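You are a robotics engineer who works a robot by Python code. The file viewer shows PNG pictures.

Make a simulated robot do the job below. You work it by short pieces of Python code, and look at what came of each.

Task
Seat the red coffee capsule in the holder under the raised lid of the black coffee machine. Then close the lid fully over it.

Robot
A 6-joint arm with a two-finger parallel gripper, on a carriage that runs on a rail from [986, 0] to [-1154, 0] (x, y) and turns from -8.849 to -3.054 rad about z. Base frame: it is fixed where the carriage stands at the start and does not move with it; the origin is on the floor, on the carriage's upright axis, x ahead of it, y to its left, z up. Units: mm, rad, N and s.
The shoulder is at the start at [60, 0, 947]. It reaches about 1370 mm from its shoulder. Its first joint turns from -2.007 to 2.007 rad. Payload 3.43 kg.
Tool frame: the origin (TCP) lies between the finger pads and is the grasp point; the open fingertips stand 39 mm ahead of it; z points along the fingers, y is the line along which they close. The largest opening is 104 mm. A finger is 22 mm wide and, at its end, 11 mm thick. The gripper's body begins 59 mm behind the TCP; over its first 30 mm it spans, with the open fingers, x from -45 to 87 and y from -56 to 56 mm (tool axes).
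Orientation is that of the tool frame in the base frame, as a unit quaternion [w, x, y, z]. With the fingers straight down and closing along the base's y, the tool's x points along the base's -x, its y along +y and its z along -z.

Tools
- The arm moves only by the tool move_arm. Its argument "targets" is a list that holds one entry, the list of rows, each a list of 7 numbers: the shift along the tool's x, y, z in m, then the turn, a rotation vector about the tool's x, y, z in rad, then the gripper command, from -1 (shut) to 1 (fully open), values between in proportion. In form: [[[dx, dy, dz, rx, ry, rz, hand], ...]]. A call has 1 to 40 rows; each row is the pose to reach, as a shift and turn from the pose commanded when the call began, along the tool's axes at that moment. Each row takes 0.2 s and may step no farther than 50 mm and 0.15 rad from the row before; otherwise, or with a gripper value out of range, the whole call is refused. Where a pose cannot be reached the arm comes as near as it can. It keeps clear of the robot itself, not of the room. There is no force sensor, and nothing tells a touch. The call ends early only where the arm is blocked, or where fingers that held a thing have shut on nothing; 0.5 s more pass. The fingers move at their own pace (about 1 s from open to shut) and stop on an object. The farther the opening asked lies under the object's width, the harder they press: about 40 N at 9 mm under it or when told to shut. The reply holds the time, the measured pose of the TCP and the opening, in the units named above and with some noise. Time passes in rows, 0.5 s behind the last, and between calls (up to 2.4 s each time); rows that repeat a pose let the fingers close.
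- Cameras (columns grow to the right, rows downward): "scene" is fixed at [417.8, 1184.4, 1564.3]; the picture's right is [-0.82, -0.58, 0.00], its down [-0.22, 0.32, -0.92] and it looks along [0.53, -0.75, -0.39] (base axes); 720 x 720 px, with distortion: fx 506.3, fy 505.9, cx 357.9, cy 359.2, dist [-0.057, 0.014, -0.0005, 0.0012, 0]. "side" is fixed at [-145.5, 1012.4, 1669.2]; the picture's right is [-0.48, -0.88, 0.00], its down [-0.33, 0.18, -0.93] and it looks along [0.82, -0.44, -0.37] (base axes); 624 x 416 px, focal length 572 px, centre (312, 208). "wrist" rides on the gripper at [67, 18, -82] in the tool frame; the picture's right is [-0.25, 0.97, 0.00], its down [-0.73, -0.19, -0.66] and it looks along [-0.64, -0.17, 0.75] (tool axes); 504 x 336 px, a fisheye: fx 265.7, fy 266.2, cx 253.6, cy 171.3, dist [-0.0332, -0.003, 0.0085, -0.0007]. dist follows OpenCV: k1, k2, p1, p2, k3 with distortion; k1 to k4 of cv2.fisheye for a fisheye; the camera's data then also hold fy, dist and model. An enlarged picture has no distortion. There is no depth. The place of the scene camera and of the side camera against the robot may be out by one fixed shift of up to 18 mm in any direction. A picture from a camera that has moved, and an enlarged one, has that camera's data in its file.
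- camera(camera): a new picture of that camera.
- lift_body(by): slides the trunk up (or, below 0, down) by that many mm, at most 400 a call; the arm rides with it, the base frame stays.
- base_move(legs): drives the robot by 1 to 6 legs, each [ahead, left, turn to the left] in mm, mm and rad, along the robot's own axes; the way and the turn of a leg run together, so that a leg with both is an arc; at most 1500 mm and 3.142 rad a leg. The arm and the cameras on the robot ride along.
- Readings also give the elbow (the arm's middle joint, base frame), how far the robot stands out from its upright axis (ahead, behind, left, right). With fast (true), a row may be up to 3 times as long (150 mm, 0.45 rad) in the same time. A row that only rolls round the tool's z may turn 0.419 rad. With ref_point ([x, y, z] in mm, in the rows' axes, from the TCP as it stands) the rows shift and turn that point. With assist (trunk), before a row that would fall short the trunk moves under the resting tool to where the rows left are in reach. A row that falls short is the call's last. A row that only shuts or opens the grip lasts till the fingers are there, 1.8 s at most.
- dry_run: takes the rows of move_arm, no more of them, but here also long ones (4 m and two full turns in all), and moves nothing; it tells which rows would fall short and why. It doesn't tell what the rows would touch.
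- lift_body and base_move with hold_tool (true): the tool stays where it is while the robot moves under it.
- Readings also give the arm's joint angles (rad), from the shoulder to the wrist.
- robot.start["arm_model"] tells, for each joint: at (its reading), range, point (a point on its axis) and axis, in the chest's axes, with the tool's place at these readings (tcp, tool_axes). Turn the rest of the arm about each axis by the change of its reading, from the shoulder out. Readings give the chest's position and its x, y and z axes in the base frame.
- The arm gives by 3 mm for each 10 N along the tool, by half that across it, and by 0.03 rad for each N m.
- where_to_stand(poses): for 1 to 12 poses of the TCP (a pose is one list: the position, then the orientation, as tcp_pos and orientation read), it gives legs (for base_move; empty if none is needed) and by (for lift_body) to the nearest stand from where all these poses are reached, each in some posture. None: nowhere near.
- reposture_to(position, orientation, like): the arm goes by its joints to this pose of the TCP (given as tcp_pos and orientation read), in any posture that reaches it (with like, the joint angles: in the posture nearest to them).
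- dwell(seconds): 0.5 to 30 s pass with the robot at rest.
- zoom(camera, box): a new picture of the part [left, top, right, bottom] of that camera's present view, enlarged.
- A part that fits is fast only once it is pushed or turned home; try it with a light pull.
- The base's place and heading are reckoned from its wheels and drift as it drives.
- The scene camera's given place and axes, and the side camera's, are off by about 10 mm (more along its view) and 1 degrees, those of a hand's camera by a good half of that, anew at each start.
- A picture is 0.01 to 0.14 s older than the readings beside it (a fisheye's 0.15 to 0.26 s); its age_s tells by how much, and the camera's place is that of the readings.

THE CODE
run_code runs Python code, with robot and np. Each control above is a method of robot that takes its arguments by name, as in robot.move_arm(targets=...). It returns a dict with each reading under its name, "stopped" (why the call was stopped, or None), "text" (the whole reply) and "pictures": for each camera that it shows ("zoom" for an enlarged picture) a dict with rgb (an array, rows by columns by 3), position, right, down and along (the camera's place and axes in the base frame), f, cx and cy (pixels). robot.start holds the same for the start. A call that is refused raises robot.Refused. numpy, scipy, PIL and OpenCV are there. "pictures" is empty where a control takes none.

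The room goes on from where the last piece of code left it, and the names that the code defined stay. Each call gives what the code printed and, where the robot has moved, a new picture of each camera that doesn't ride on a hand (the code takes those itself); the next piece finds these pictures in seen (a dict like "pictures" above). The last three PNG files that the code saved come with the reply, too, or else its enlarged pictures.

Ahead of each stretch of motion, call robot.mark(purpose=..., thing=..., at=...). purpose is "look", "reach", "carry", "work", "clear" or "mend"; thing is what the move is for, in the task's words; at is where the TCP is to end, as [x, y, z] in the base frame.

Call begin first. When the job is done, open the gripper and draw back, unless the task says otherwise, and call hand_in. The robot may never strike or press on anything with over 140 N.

Request:
begin()

```text
The code runs in /workdir/runs/start0.
time: 0.0
tcp_pos: [983.4, 92.1, 1101.9]
orientation: [0.0, 0.0, 1.0, 0.0]
grip_width: 104.1
joint angles: [-0.099, 0.707, 0.0, 1.237, 0.0, 1.196, 0.099]
elbow: [542.2, 47.7, 1439.6]
trunk travel left (down, up): [-562.0, 428.0]
robot x, y, heading: [-0.6, 0.7, -0.003]
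stands out: [1216.0, 1384.0, 401.0, 247.0]
chest position: [-0.0, -1.5, 947.5]
chest axes: [[1.0, 0.0, 0.0], [0.0, 1.0, 0.0], [0.0, 0.0, 1.0]]
at 0 s; pictures: scene, side
```

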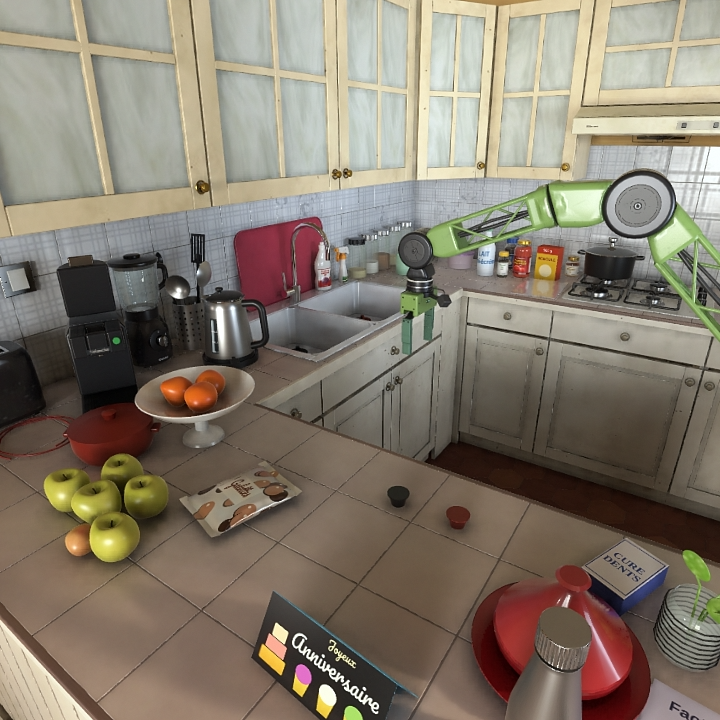

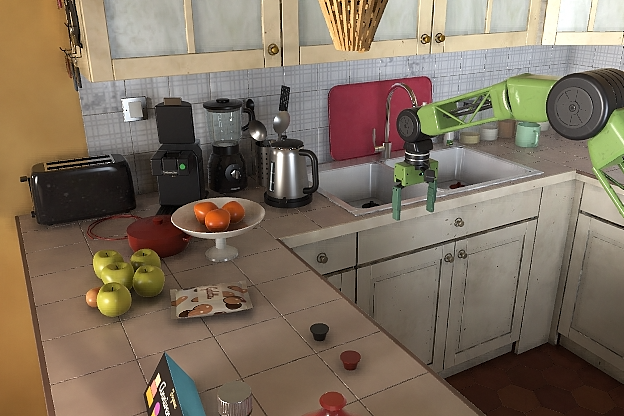

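```python
from PIL import Image
import json
s=robot.start
print(s.keys())
print(s['arm_model'])
for k,v in s['pictures'].items():
    print(k,{a:b for a,b in v.items() if a!='rgb'})
def save(p,n):
    Image.fromarray(np.asarray(p['rgb']).astype('uint8')).save(n)
z1=robot.zoom(camera='scene',box=[30,250,190,410])['pictures']['zoom']
z2=robot.zoom(camera='side',box=[120,90,240,215])['pictures']['zoom']
save(z1,'z1.png');save(z2,'z2.png')
print({a:b for a,b in z1.items() if a!='rgb'},z1['rgb'].shape)
print({a:b for a,b in z2.items() if a!='rgb'},z2['rgb'].shape)
w=robot.camera(camera='wrist')
print(w['text'])
save(w['pictures']['wrist'],'w0.png')
```

```text
dict_keys(['stopped', 'text', 'time', 'tcp_pos', 'orientation', 'grip_width', 'joint angles', 'elbow', 'trunk travel left (down, up)', 'robot x, y, heading', 'stands out', 'chest position', 'chest axes', 'pictures', 'arm_model'])
{'at': [-0.09948, 0.70756, 0.0, 1.23814, 0.0, 1.19607, 0.09948], 'range': [[-1.95477, 1.95477], [-0.31416, 2.70526], [0.0, 0.0], [0.03491, 2.56563], [-2.86234, 2.86234], [-2.00713, 2.00713], [-3.00197, 3.00197]], 'point': [[60.0, 0.0, -100.0], [60.0, 0.0, 0.0], [193.9, 13.4, 157.3], [541.3, 48.0, 494.2], [694.5, 63.3, 483.5], [984.2, 92.2, 369.0], [984.2, 92.2, 299.0]], 'axis': [[0.0, 0.0, -1.0], [-0.0992, 0.9951, 0.0], [0.0, 0.0, 0.0], [-0.0992, 0.9951, 0.0], [0.926, 0.0923, -0.366], [-0.0993, 0.9951, 0.0], [0.0001, 0.0, -1.0]], 'slides': [False, False, False, False, False, False, False], 'tcp': [984.2, 92.2, 154.6], 'tool_axes': [[-1.0, 0.0, -0.0001], [0.0, 1.0, 0.0], [0.0001, 0.0, -1.0]]}
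scene {'position': array([ 417.8, 1184.4, 1564.3]), 'right': array([-0.8175, -0.5759,  0.    ]), 'down': array([-0.2219,  0.315 , -0.9228]), 'along': array([ 0.5314, -0.7544, -0.3853]), 'f': 506.3, 'cx': 357.9, 'cy': 359.2, 'fy': 505.9, 'dist': array([-0.057 ,  0.014 , -0.0005,  0.0012,  0.    ]), 'model': 'radial', 'age_s': 0.054}
wrist {'position': array([ 918.6,  109.7, 1183.5]), 'right': array([2.530e-01, 9.675e-01, 1.000e-04]), 'down': array([ 0.7297, -0.191 ,  0.6566]), 'along': array([ 0.6352, -0.1661, -0.7542]), 'f': 265.7, 'cx': 253.6, 'cy': 171.3, 'fy': 266.2, 'dist': array([-0.0332, -0.003 ,  0.0085, -0.0007]), 'model': 'fisheye', 'age_s': 0.16}
side {'position': array([-145.5, 1012.4, 1669.2]), 'right': array([-0.4763, -0.8793,  0.    ]), 'down': array([-0.3284,  0.1779, -0.9276]), 'along': array([ 0.8156, -0.4418, -0.3735]), 'f': 571.5, 'cx': 312.0, 'cy': 208.0, 'age_s': 0.026}
{'position': array([ 417.8, 1184.4, 1564.3]), 'right': array([-0.8175, -0.5759,  0.    ]), 'down': array([-0.2219,  0.315 , -0.9228]), 'along': array([ 0.5314, -0.7544, -0.3853]), 'f': 2172.5, 'cx': 1445.8, 'cy': 488.4, 'age_s': 0.054} (720, 720, 3)
{'position': array([-145.5, 1012.4, 1669.2]), 'right': array([-0.4763, -0.8793,  0.    ]), 'down': array([-0.3284,  0.1779, -0.9276]), 'along': array([ 0.8156, -0.4418, -0.3735]), 'f': 1901.9, 'cx': 751.3, 'cy': 392.7, 'age_s': 0.026} (416, 624, 3)
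taken
at 0 s; pictures: z1.png, z2.png, w0.png
```

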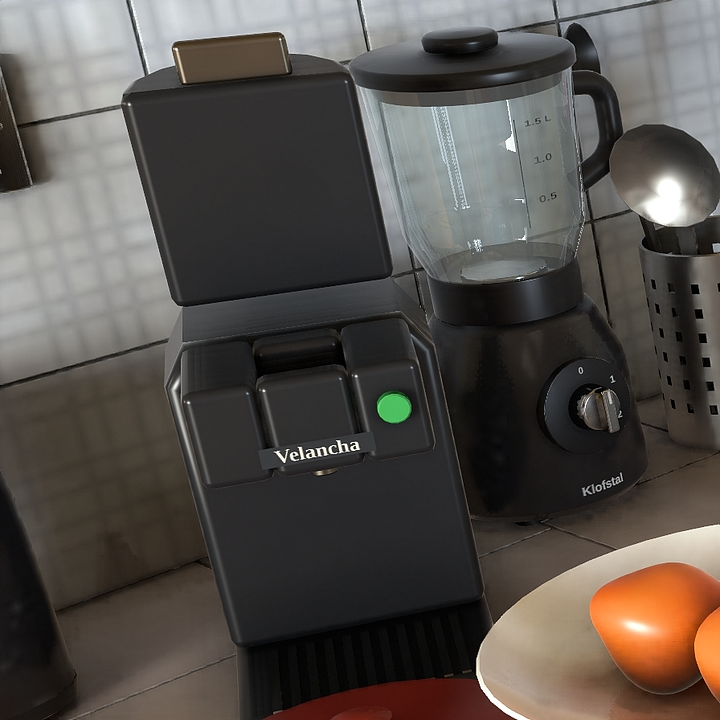

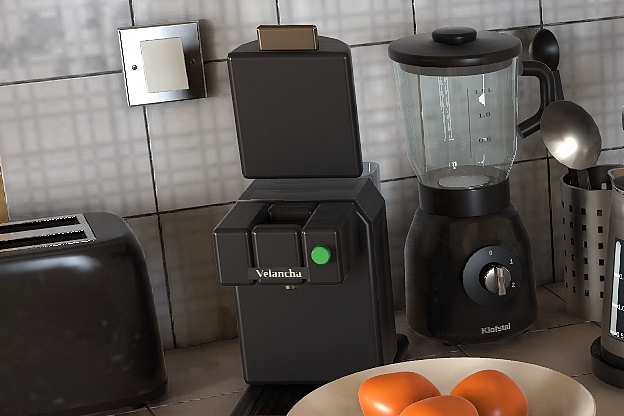

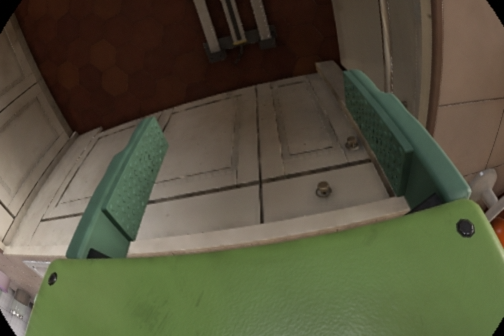

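```python
z3=robot.zoom(camera='scene',box=[370,455,490,575])['pictures']['zoom']
z4=robot.zoom(camera='side',box=[285,312,389,382])['pictures']['zoom']
save(z3,'z3.png');save(z4,'z4.png')
for z in (z3,z4): print({a:b for a,b in z.items() if a in('f','cx','cy')},z['rgb'].shape)
```

```text
{'f': 2967.2, 'cx': -67.7, 'cy': -563.4} (720, 720, 3)
{'f': 3396.2, 'cx': 163.4, 'cy': -618.1} (416, 624, 3)
at 0 s; pictures: z3.png, z4.png
```

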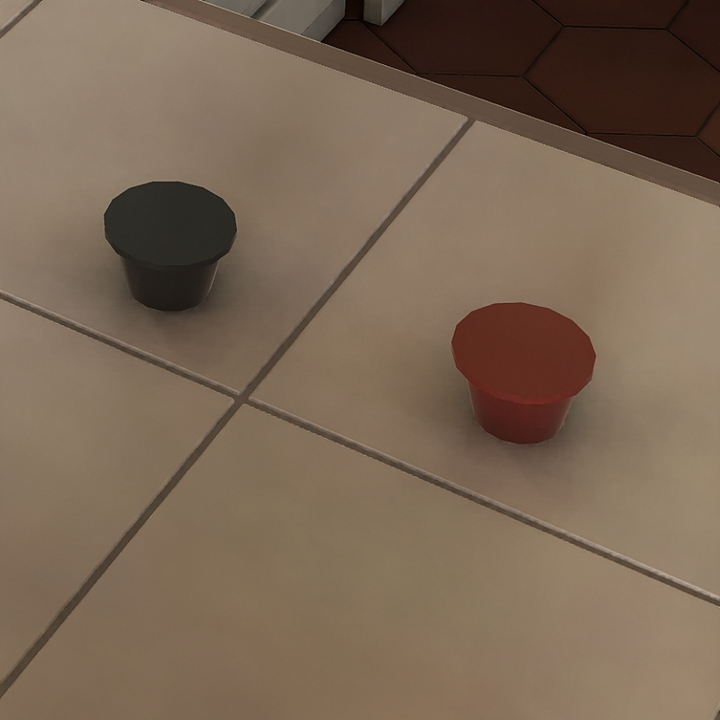

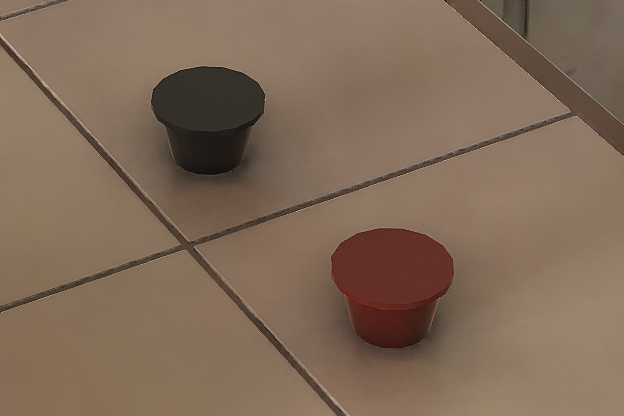

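```python
z5=robot.zoom(camera='scene',box=[40,250,160,370])['pictures']['zoom']
z6=robot.zoom(camera='side',box=[125,125,229,194])['pictures']['zoom']
z7=robot.zoom(camera='side',box=[125,88,229,157])['pictures']['zoom']
def saveg(p,n,g=0.55,sc=1,box=None):
    a=(255*(np.asarray(p['rgb'])/255.)**g).astype('uint8')
    im=Image.fromarray(a)
    if box: im=im.crop(box)
    im=im.resize((int(im.width*sc),int(im.height*sc)),Image.BICUBIC); im.save(n)
saveg(z5,'z5.png');saveg(z6,'z6.png',sc=2);saveg(z7,'z7.png',sc=2)
for z in (z5,z6,z7): print({a:b for a,b in z.items() if a in('f','cx','cy')},z['rgb'].shape)
```

```text
{'f': 2885.0, 'cx': 1859.0, 'cy': 646.9} (720, 720, 3)
{'f': 3428.9, 'cx': 1122.0, 'cy': 499.0} (416, 624, 3)
{'f': 3428.9, 'cx': 1122.0, 'cy': 721.0} (416, 624, 3)
at 0 s; pictures: z5.png, z6.png, z7.png
```

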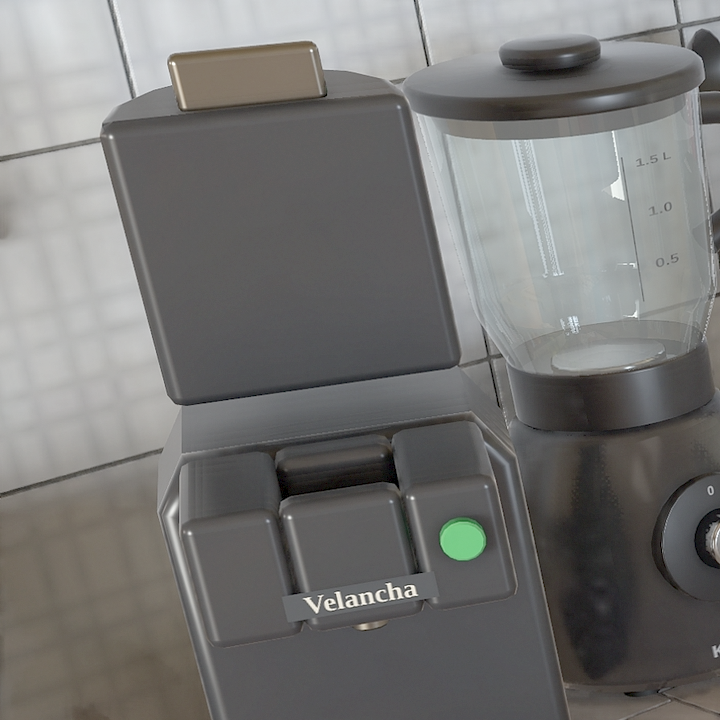

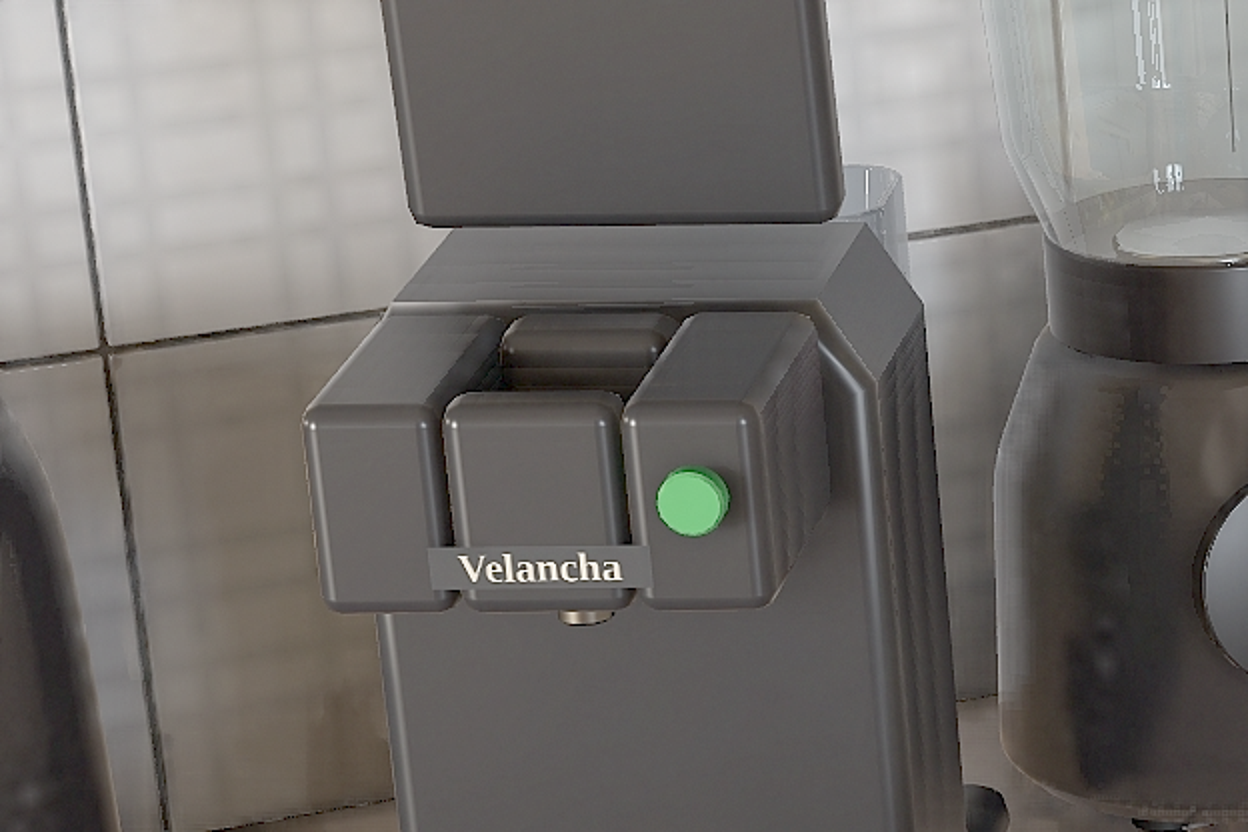

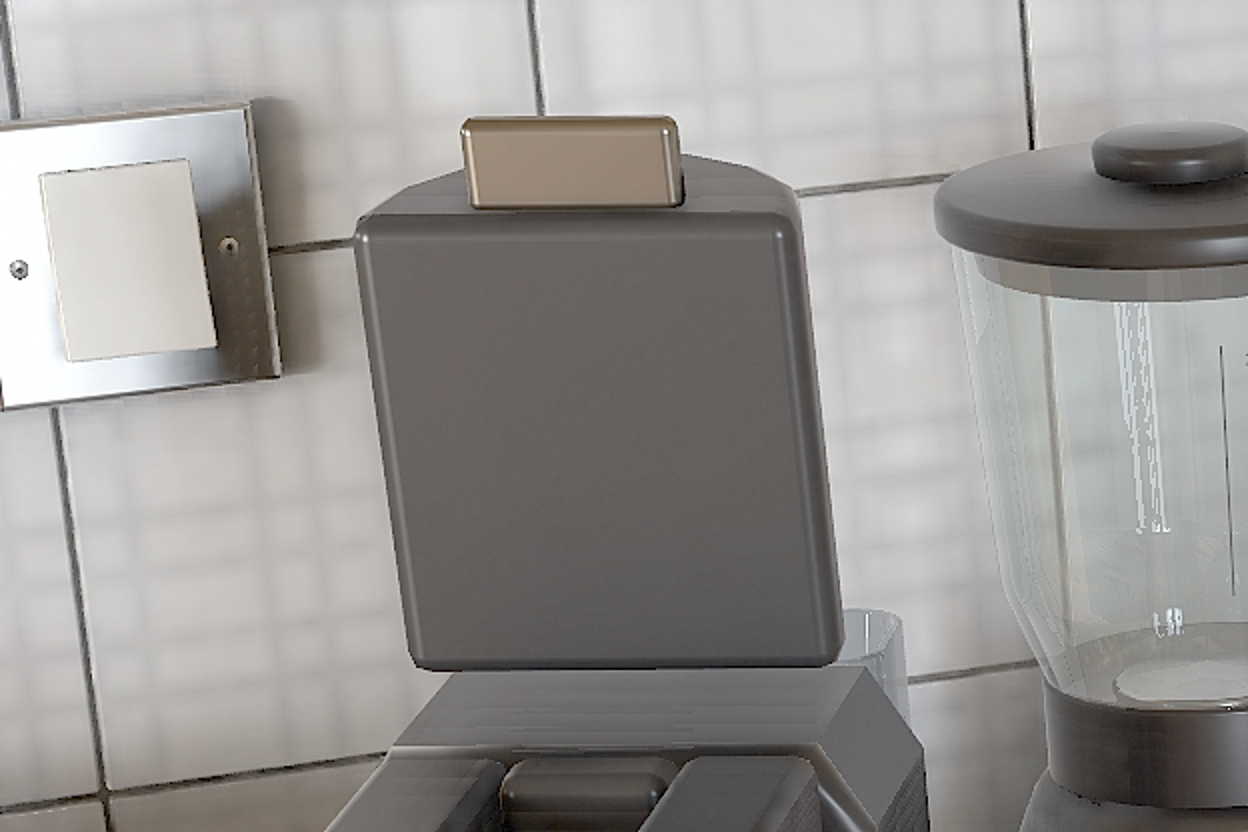

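```python
import cv2
from scipy.spatial.transform import Rotation as Rot
def camray(p,u,v):
    if p.get('model')=='fisheye':
        K=np.array([[p['f'],0,p['cx']],[0,p['fy'],p['cy']],[0,0,1]])
        x,y=cv2.fisheye.undistortPoints(np.array([[[u,v]]],float),K,np.array(p['dist'])).ravel()
    elif p.get('model')=='radial':
        K=np.array([[p['f'],0,p['cx']],[0,p['fy'],p['cy']],[0,0,1]])
        x,y=cv2.undistortPoints(np.array([[[u,v]]],float),K,np.array(p['dist'])).ravel()
    else:
        x,y=(u-p['cx'])/p['f'],(v-p['cy'])/p['f']
    d=np.array([x,y,1.]); return d/np.linalg.norm(d)
def camR(p): return np.array([p['right'],p['down'],p['along']]).T
def ray(p,u,v):
    d=camR(p)@camray(p,u,v)
    return np.array(p['position'],float),d/np.linalg.norm(d)
def tri(*rs):
    A=np.zeros((3,3));b=np.zeros(3)
    for o,d in rs:
        M=np.eye(3)-np.outer(d,d);A+=M;b+=M@o
    X=np.linalg.solve(A,b)
    return X,[float(np.linalg.norm(np.cross(X-o,d))) for o,d in rs]
def onz(r,z):
    o,d=r; return o+d*(z-o[2])/d[2]
np.set_printoptions(precision=1,suppress=True)
pairs={
'red':((z3,524,351),(z4,392.5,266)),
'black':((z3,170.5,223),(z4,208.5,98)),
'cross':((z3,241,399),(z4,188,246)),
'tileend':((z3,472,120),(z4,574,113)),
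'button':((z5,462.5,540),(z6,691/2,503/2)),
'labelTL':((z5,282,596.5),(z6,428/2,548/2)),
'labelBR':((z5,439,597),(z6,652/2,588/2)),
'bodyTR':((z5,472,411),(z6,819/2,299/2)),
'bodyTL':((z5,181,453),(z6,393/2,301/2)),
'tabTL':((z5,174,61),(z7,468/2,132/2)),
'tabTR':((z5,312,49),(z7,665/2,131/2)),
'lidTL':((z5,111,136),(z7,365/2,237/2)),
'lidTR':((z5,399,107),(z7,780/2,234/2)),
'lidBL':((z5,173,403),(z7,418/2,667/2)),
'lidBR':((z5,458,364),(z7,837/2,663/2)),
'headFL':((z5,189,532),(z6,312/2,425/2)),
'headFR':((z5,487,488),(z6,744/2,422/2)),
'midFL':((z5,286,514),(z6,453/2,423/2)),
'midFR':((z5,393,499),(z6,602/2,420/2)),
'spout':((z5,368,627),(z6,586/2,622/2)),
}
for k,(a,b) in pairs.items():
    X,e=tri(ray(*a),ray(*b)); print(k,X,np.array(e))
z8=robot.zoom(camera='scene',box=[360,245,480,365])['pictures']['zoom']
z9=robot.zoom(camera='side',box=[345,135,480,225])['pictures']['zoom']
saveg(z8,'z8.png',g=.8,sc=1.5);saveg(z9,'z9.png',g=.8,sc=2)
```

```text
red [698.3 461.  930.9] [4.8 4.8]
black [826.  464.8 926.7] [4.5 4.5]
cross [777.1 500.6 901.6] [4.1 4.1]
tileend [779.5 324.9 904.1] [5.8 5.8]
button [1711.2  510.9 1073.5] [5.1 5.1]
labelTL [1765.5  574.  1053.3] [4.2 4.2]
labelBR [1724.9  520.7 1044.8] [4.4 4.4]
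bodyTR [1813.7  439.1 1099. ] [6.1 6.1]
bodyTL [1896.1  547.1 1091.3] [5.1 5.1]
tabTL [1894.2  508.  1278.3] [8.7 8.7]
tabTR [1858.   458.9 1280.3] [8.7 8.7]
lidTL [1912.6  536.9 1245.4] [7.6 7.6]
lidTR [1837.7  432.4 1250.1] [8. 8.]
lidBL [1936.1  528.  1104.3] [5.9 5.9]
lidBR [1855.1  419.5 1111.6] [6.5 6.5]
headFL [1788.7  598.3 1088.1] [4.6 4.6]
headFR [1712.4  493.3 1094.7] [5. 5.]
midFL [1767.8  562.7 1090. ] [5.4 5.4]
midFR [1733.3  528.5 1094.9] [5.1 5.1]
spout [1796.6  522.5 1013.1] [4.2 4.2]
at 0 s; pictures: z8.png, z9.png
```

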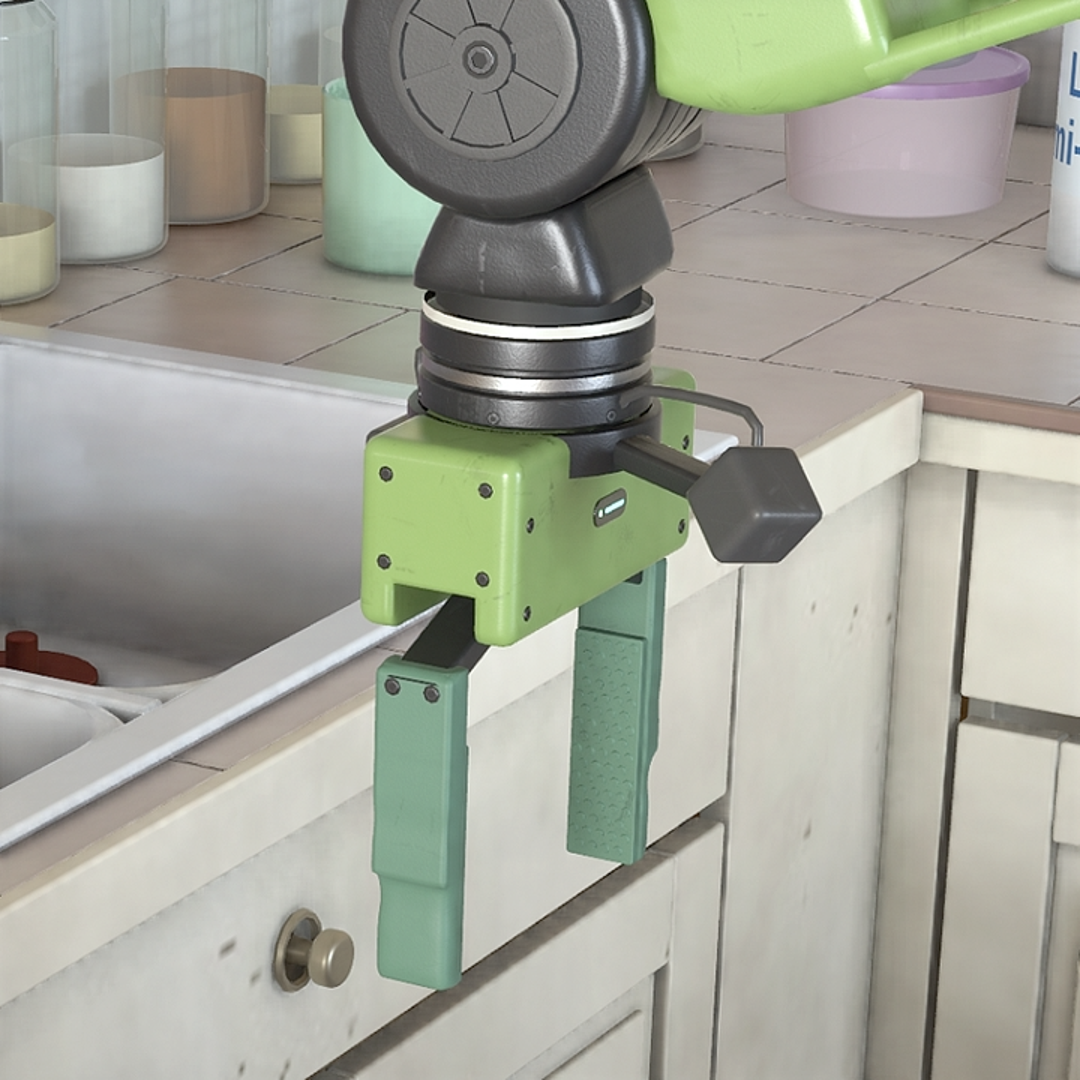

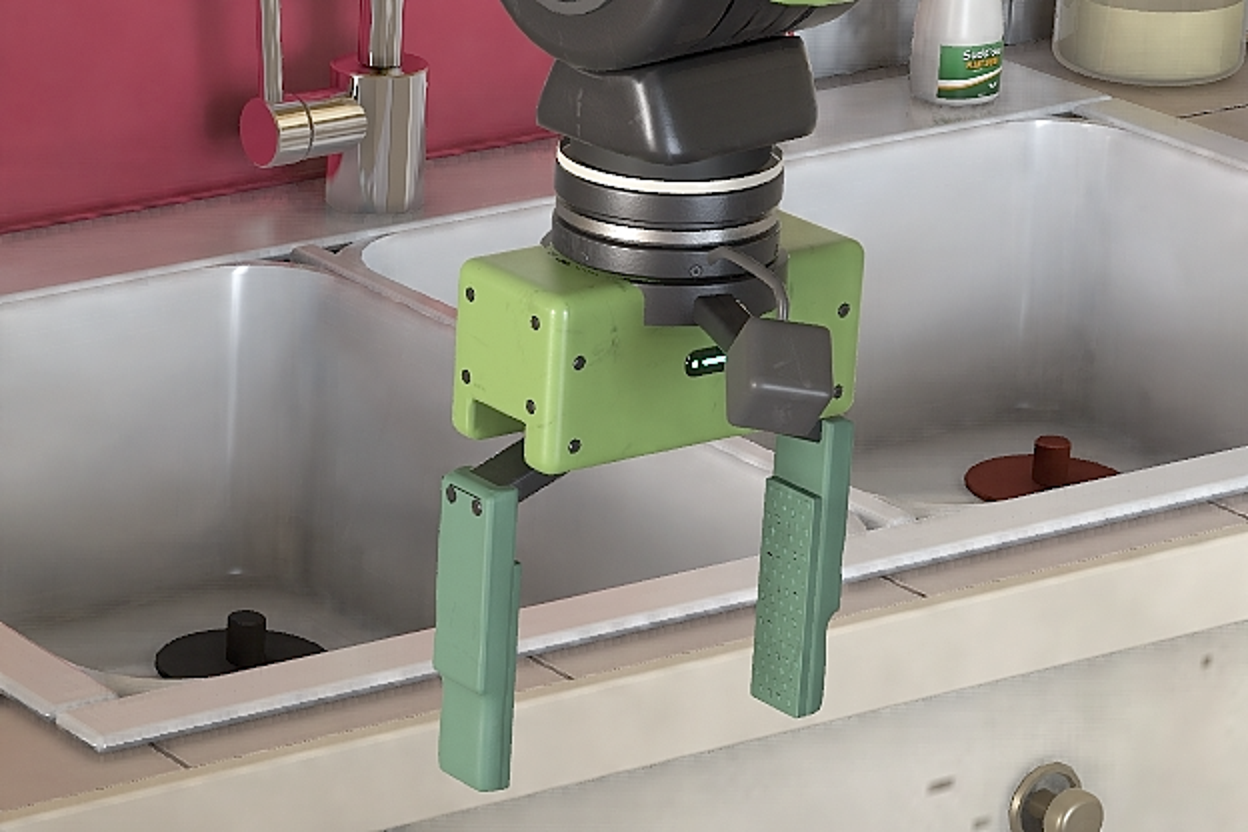

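```python
from scipy.optimize import least_squares
tiles={'scene':[],'side':[]}
for i in range(3):
    for j in range(3):
        tiles['scene'].append(robot.zoom(camera='scene',box=[240*i,240*j,240*i+240,240*j+240])['pictures']['zoom'])
        tiles['side'].append(robot.zoom(camera='side',box=[208*i,138*j,208*i+208,138*j+139])['pictures']['zoom'])
lsd=cv2.createLineSegmentDetector()
Rroom={}
for c in tiles:
    N=[];Wt=[]
    for p in tiles[c]:
        g=cv2.cvtColor(np.asarray(p['rgb']).astype('uint8'),cv2.COLOR_RGB2GRAY)
        L=lsd.detect(g)[0]
        if L is None: continue
        for l in L.reshape(-1,4):
            ln=np.hypot(l[2]-l[0],l[3]-l[1])
            if ln<60: continue
            n=np.cross(camray(p,l[0],l[1]),camray(p,l[2],l[3]));n/=np.linalg.norm(n)
            N.append(n);Wt.append(ln)
    N=np.array(N);Wt=np.array(Wt)
    R0=Rot.from_matrix(camR(tiles[c][0])).as_matrix()
    rv=np.zeros(3)
    for th in (0.03,0.015,0.007,0.004,0.003):
        Nw=N@(Rot.from_rotvec(rv).as_matrix()@R0).T
        ax=np.abs(Nw).argmin(1); m=np.abs(Nw).min(1)<th
        f=lambda r:(N@(Rot.from_rotvec(r).as_matrix()@R0).T)[np.arange(len(N)),ax][m]*Wt[m]
        res=least_squares(f,rv,loss='soft_l1',f_scale=0.1);rv=res.x
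    print(c,np.round(np.degrees(rv),3).tolist(),m.sum(),np.bincount(ax[m]),np.std(res.fun))
    Rroom[c]=Rot.from_rotvec(rv).as_matrix()@R0
save(tiles['scene'][0],'a.png');save(tiles['side'][0],'b.png');save(tiles['side'][3],'c.png')
```

```text
scene [0.852, -0.235, -1.295] 413 [146  99 168] 0.18045028743592426
side [0.411, -0.062, -0.291] 228 [46 90 92] 0.13155944957807983
at 0 s; pictures: a.png, b.png, c.png
```

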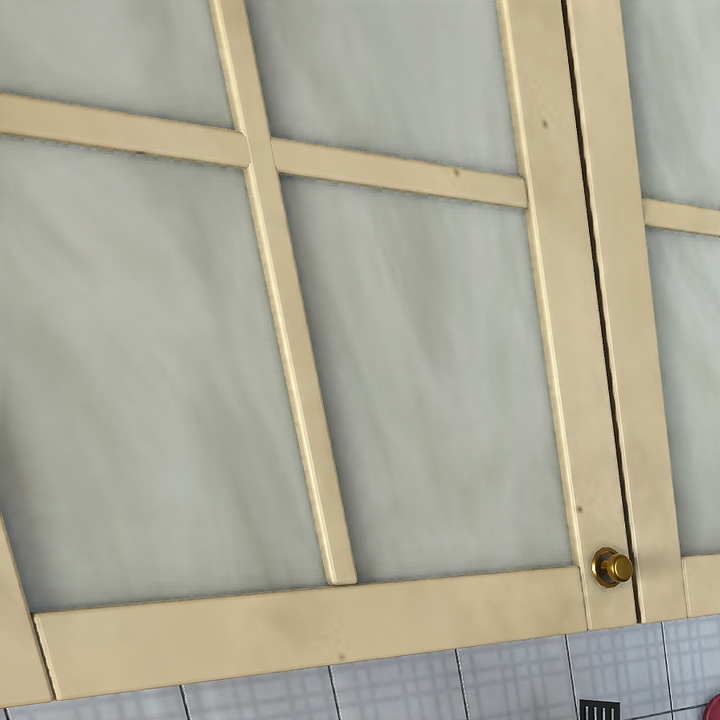

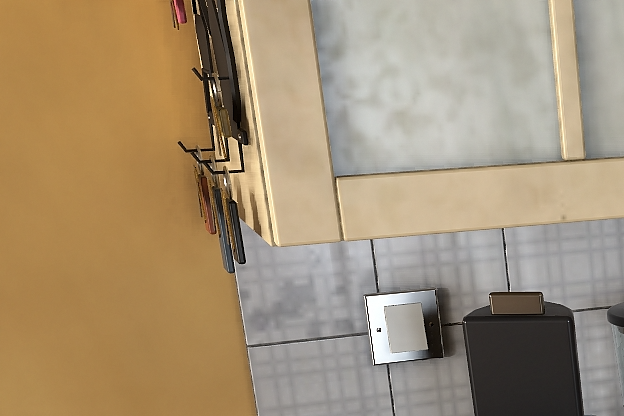

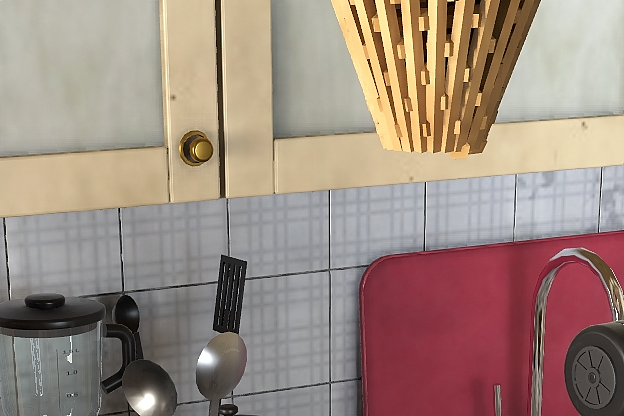

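```python
ta,tb,tc=tiles['scene'][0],tiles['side'][0],tiles['side'][3]
pairs.update({
'cabjoint':((ta,56,699),(tb,343,240)),
'cabjoint2':((ta,35,614),(tb,335.5,177)),
'cabspot':((ta,341,657),(tb,563,217.5)),
'cabgap':((ta,639,622),(tc,222,197)),
'cabknob':((ta,621,569),(tc,202,151)),
'cabspot2':((ta,579,509),(tc,173,97)),
's1':((z8,386/1.5,473/1.5),(z9,470/2,294/2)),
's2':((z8,486/1.5,490/1.5),(z9,535/2,322/2)),
's3':((z8,384/1.5,561/1.5),(z9,466/2,376/2)),
's4':((z8,482/1.5,579/1.5),(z9,530/2,406/2)),
's5':((z8,531/1.5,525/1.5),(z9,579/2,362/2)),
's6':((z8,527/1.5,613/1.5),(z9,574/2,445/2)),
's7':((z8,686/1.5,442/1.5),(z9,844/2,310/2)),
's8':((z8,682/1.5,526/1.5),(z9,838/2,391/2)),
'dknob':((z8,338/1.5,959/1.5),(z9,1080/2,815/2)),
})
t0=np.array([983.8,92.1,1102.0])
known=[(z8,567/1.5,851/1.5,t0+[10.5,-52,-39]),(z8,624/1.5,863/1.5,t0+[-10.5,-52,-39]),(z8,380/1.5,975/1.5,t0+[10.5,62.5,-39]),(z8,441/1.5,990/1.5,t0+[-10.5,62.5,-39]),(z8,461/1.5,980/1.5,t0+[-10.5,52,-39]),
(z9,751/2,695/2,t0+[10.5,-52,-39]),(z9,797/2,716/2,t0+[-10.5,-52,-39]),(z9,440/2,769/2,t0+[10.5,62.5,-39]),(z9,485/2,791/2,t0+[-10.5,62.5,-39]),(z9,509/2,787/2,t0+[-10.5,52,-39])]
P0={c:np.array(s['pictures'][c]['position']) for c in ('scene','side')}
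def cname(p):
    for c in P0:
        if np.allclose(p['position'],P0[c],atol=1): return c
    return 'wrist'
def campose(x,c):
    i=0 if c=='scene' else 6
    return P0[c]+x[i:i+3]+x[12:15], Rot.from_rotvec([0,0,x[15]]).as_matrix()@Rot.from_rotvec(x[i+3:i+6]).as_matrix()@Rroom[c]
def cray(p,u,v,x=None):
    o,R=campose(XC if x is None else x,cname(p)); return o,R@camray(p,u,v)
def cproj(p,X,x=None):
    o,R=campose(XC if x is None else x,cname(p)); q=(np.array(X)-o)@R
    return np.stack([p['cx']+p['f']*q[...,0]/q[...,2],p['cy']+p['f']*q[...,1]/q[...,2]],-1)
def resid(x):
    r=[x[0:3]/8,x[6:9]/8,x[3:6]/0.0007,x[9:12]/0.0007,x[12:15]/10,[x[15]/0.004]]
    for k,(a,b) in pairs.items():
        (o1,d1),(o2,d2)=cray(*a,x),cray(*b,x); n=np.cross(d1,d2);n/=np.linalg.norm(n)
        r.append([n@(o1-o2)/0.7])
    for p,u,v,X in known:
        r.append((cproj(p,X,x)-[u,v])/2.5)
    return np.concatenate(r)
res=least_squares(resid,np.zeros(16),loss='soft_l1',x_scale=[1,1,1,1e-3,1e-3,1e-3]*2+[1,1,1,1e-3]);XC=res.x
print(np.round(XC,4).tolist());print(res.fun)
PT={}
for k,(a,b) in pairs.items():
    X,e=tri(cray(*a),cray(*b)); PT[k]=X; print(k,X,np.array(e))
```

```text
[7.5214, -4.6906, -10.1105, -0.0002, -0.0001, 0.0002, -3.8261, 6.6008, 3.8254, 0.0002, 0.0001, -0.0002, 3.341, 1.6552, -4.9137, 0.0014]
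[ 0.9 -0.6 -1.3 -0.5  0.8  0.5 -0.2 -0.1  0.3  0.3  0.1 -0.2  0.3  0.2
 -0.5  0.4 -0.3 -0.3  0.1 -0.5  0.1 -0.  -0.3  0.3 -0.2  0.9  0.5 -0.2
 -0.5  0.8  0.3  0.  -1.2  1.4 -0.2  0.2 -0.3 -2.  -0.3  0.3  0.2 -0.3
  0.5  0.   0.3  0.2  0.1  0.1  0.4  0.2 -3.5 -0.5 -0.   1.3  0.4 -1.
  0.1  0.4  0.3 -0.1 -0.4 -0.1 -0.3 -0.2  0.2  0.1 -0.3 -0.3  0.3  0.8
 -0.4]
red [691.8 476.2 925.5] [0.1 0.1]
black [813.9 482.2 925.9] [0.1 0.1]
cross [768.  516.7 899.8] [0. 0.]
tileend [767.9 343.7 900.2] [0.2 0.2]
button [1601.5  546.3 1100.5] [0. 0.]
labelTL [1641.8  608.3 1086.3] [0. 0.]
labelBR [1612.7  556.2 1074.6] [0.1 0.1]
bodyTR [1691.7  479.7 1124.9] [0.1 0.1]
bodyTL [1750.1  585.4 1124.9] [0.1 0.1]
tabTL [1755.2  544.9 1294. ] [0.3 0.3]
tabTR [1729.4  496.9 1293.7] [0.2 0.2]
lidTL [1766.2  573.7 1265.4] [0.1 0.1]
lidTR [1713.6  471.6 1264.8] [0.2 0.2]
lidBL [1784.3  567.9 1137.3] [0.3 0.3]
lidBR [1727.4  461.9 1137.1] [0.1 0.1]
headFL [1657.8  631.8 1120.5] [0. 0.]
headFR [1603.4  529.3 1119.6] [0.4 0.4]
midFL [1644.2  597.3 1119.8] [0.5 0.5]
midFR [1618.4  563.7 1121.8] [0.1 0.1]
spout [1672.5  559.9 1047.8] [0.1 0.1]
cabjoint [1613.7  718.7 1390.1] [0.1 0.1]
cabjoint2 [1610.3  718.2 1450. ] [0.7 0.7]
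cabspot [1614.9  497.1 1393.8] [0.1 0.1]
cabgap [1615.8  174.5 1390.7] [0.1 0.1]
cabknob [1592.9  208.1 1445. ] [0.1 0.1]
cabspot2 [1617.   229.4 1500.4] [0.1 0.1]
s1 [ 997.5  150.1 1206.2] [0.2 0.2]
s2 [ 967.3  150.2 1206.4] [0. 0.]
s3 [ 997.5  150.1 1181.7] [0.1 0.1]
s4 [ 967.7  150.  1181.7] [0.1 0.1]
s5 [ 958.2  141.3 1195.9] [0. 0.]
s6 [ 958.5  141.1 1171.3] [0. 0.]
s7 [ 958.7   46.7 1195.6] [0.1 0.1]
s8 [ 958.6   46.6 1171. ] [0.1 0.1]
dknob [1340.3 -438.   787.2] [1.2 1.2]
at 0 s; pictures: none, as the robot has not moved
```

```python
yaw=np.arctan2(-(1750.1-1691.7),585.4-479.7)
print(np.degrees(yaw))
for z,a,b in ((z5,(472,411),(181,453)),(z6,(819/2,299/2),(393/2,301/2))):
    A=onz(cray(z,*a),1125);B=onz(cray(z,*b),1125);print(np.degrees(np.arctan2(-(B-A)[0],(B-A)[1])),np.linalg.norm(B-A))
ma=np.array([np.cos(yaw),np.sin(yaw),0]);mu=np.array([-np.sin(yaw),np.cos(yaw),0]);ez=np.array([0,0,1.])
M0=(PT['bodyTR']+PT['bodyTL'])/2;M0[2]=0
print(M0)
for k in PT:
    if PT[k][0]>1500 and not k.startswith('cab'): print(k,np.array([(PT[k]-M0)@ma,(PT[k]-M0)@mu,PT[k][2]]))
def rect(p,O,e1,e2,r1,r2,sc=5,g=0.55,proj=None,grid=10):
    a=np.arange(r1[0],r1[1],1/sc);b=np.arange(r2[0],r2[1],1/sc)
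    A,B=np.meshgrid(a,b);X=O+A[...,None]*e1+B[...,None]*e2
    uv=(proj or cproj)(p,X).astype('float32')
    im=cv2.remap((255*(np.asarray(p['rgb'])/255.)**g).astype('uint8'),uv[...,0],uv[...,1],cv2.INTER_CUBIC)
    for t in range(int(np.ceil(r1[0]/grid))*grid,r1[1],grid):
        x=int((t-r1[0])*sc);cv2.putText(im,str(t),(x-8,12),0,0.35,(255,255,0));
        for q in range(int(np.ceil(r2[0]/grid))*grid,r2[1],grid):
            y=int((q-r2[0])*sc);cv2.circle(im,(x,y),1,(255,255,0),-1)
            cv2.putText(im,str(q),(0,y+4),0,0.35,(255,255,0))
    return im
ims=[rect(p,M0+ez*1124,-mu,-ma,(-75,75),(-20,120)) for p in (z5,z6)]
Image.fromarray(np.hstack(ims)).save('a.png')
ims=[rect(p,M0-ma*101,-mu,-ez,(-75,75),(-1150,-1040)) for p in (z5,z6)]
Image.fromarray(np.hstack(ims)).save('b.png')
ims=[rect(p,PT['red'],np.array([1.,0,0]),np.array([0,-1.,0]),(-40,40),(-40,40),sc=8,g=.8) for p in (z3,z4)]
Image.fromarray(np.hstack(ims)).save('c.png')
```

```text
-28.920961808995745
-28.57010153826356 120.67253056745984
-29.078327646899172 120.77594427793466
[1720.9  532.6    0. ]
button [-111.2  -45.7 1100.5]
labelTL [-105.9   28.  1086.3]
labelBR [-106.2  -31.6 1074.6]
bodyTR [   0.   -60.4 1124.9]
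bodyTL [  -0.    60.4 1124.9]
tabTL [  24.1   27.4 1294. ]
tabTR [  24.7  -27.1 1293.7]
lidTL [  19.7   57.9 1265.4]
lidTR [  23.1  -56.9 1264.8]
lidBL [  38.4   61.6 1137.3]
lidBR [  39.9  -58.7 1137.1]
headFL [-103.2   56.4 1120.5]
headFR [-101.2  -59.6 1119.6]
midFL [ -98.5   19.6 1119.8]
midFR [-104.8  -22.3 1121.8]
spout [ -55.6    0.5 1047.8]
at 0 s; pictures: a.png, b.png, c.png
```

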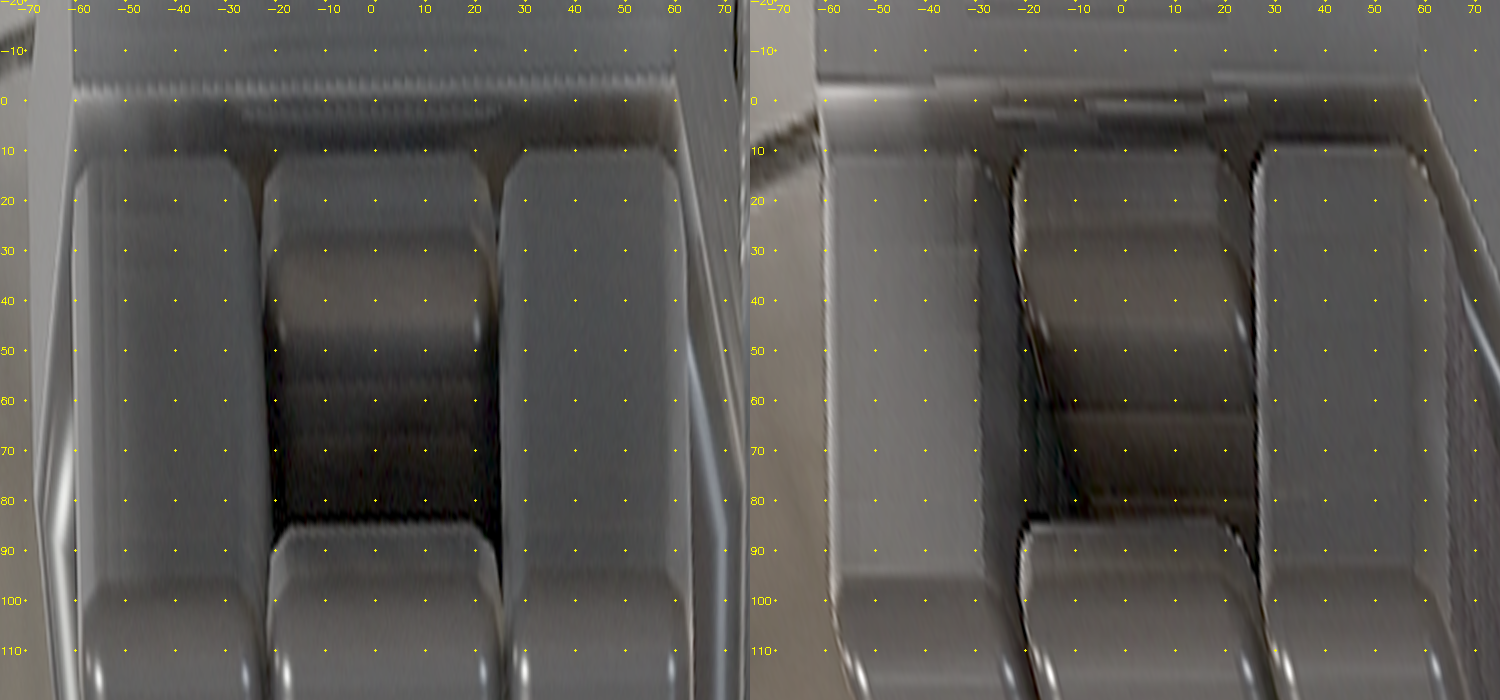

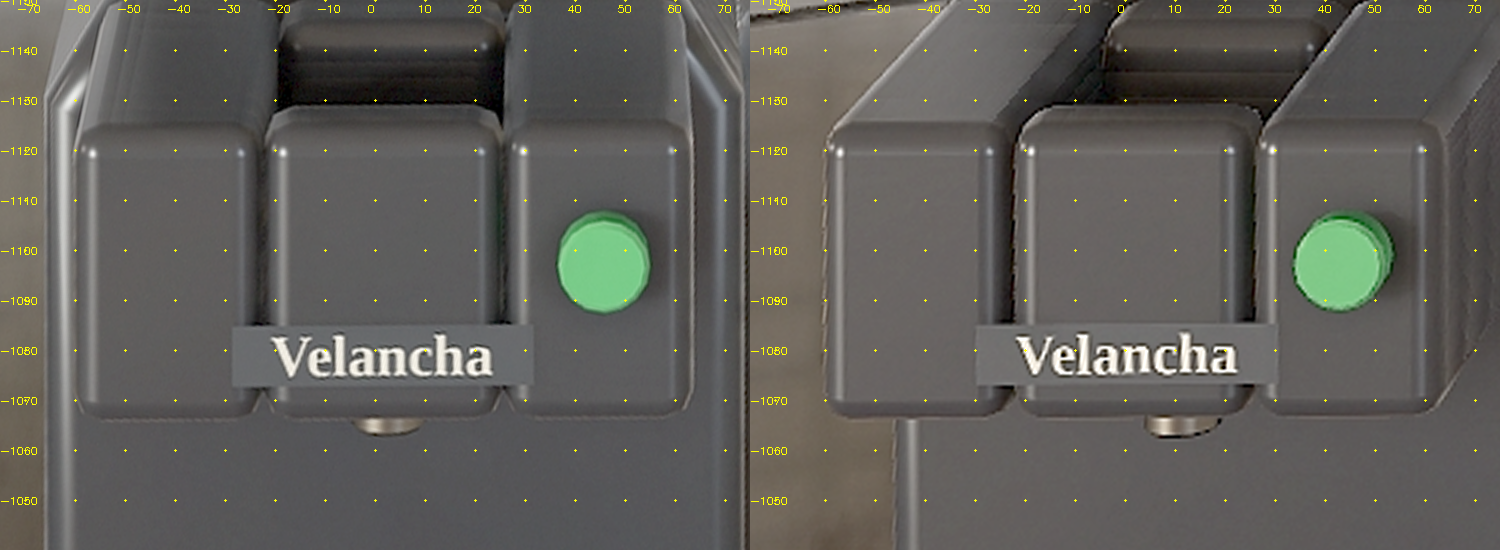

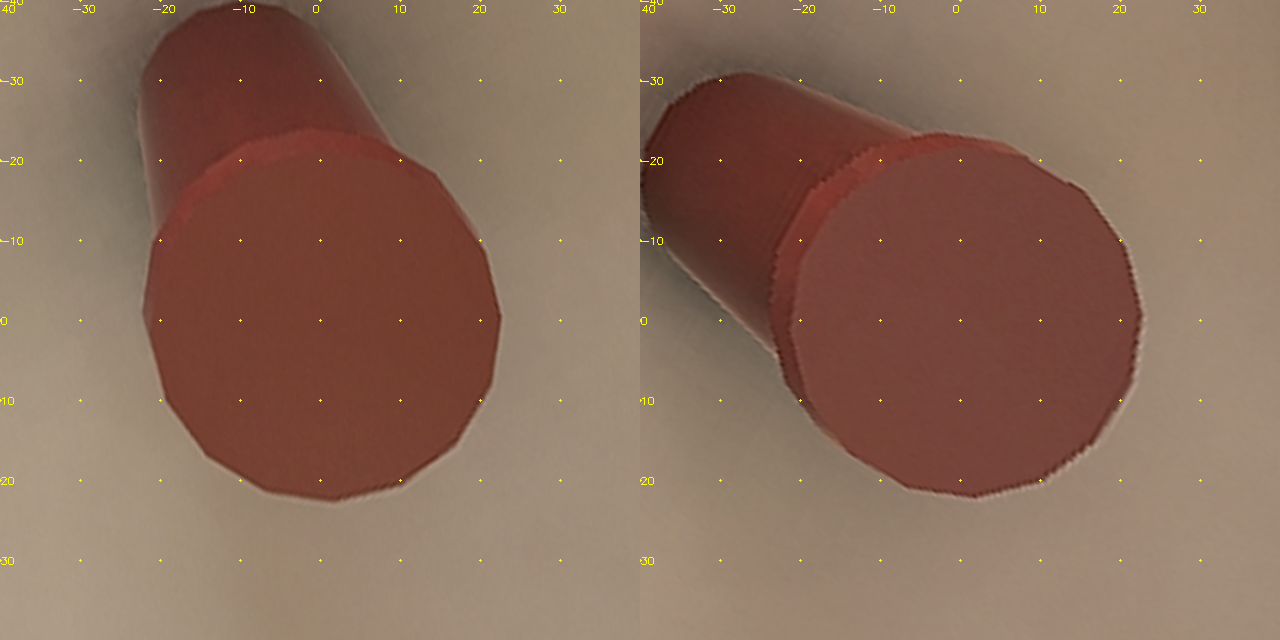

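```python
z10=robot.zoom(camera='scene',box=[60,225,290,455])['pictures']['zoom']
z11=robot.zoom(camera='side',box=[110,80,388,265])['pictures']['zoom']
z12=robot.zoom(camera='side',box=[380,60,624,223])['pictures']['zoom']
saveg(z10,'a.png',g=.7,sc=1.5);saveg(z11,'b.png',g=.7,sc=2);saveg(z12,'c.png',g=.7,sc=2)
```

```text
at 0 s; pictures: a.png, b.png, c.png
```

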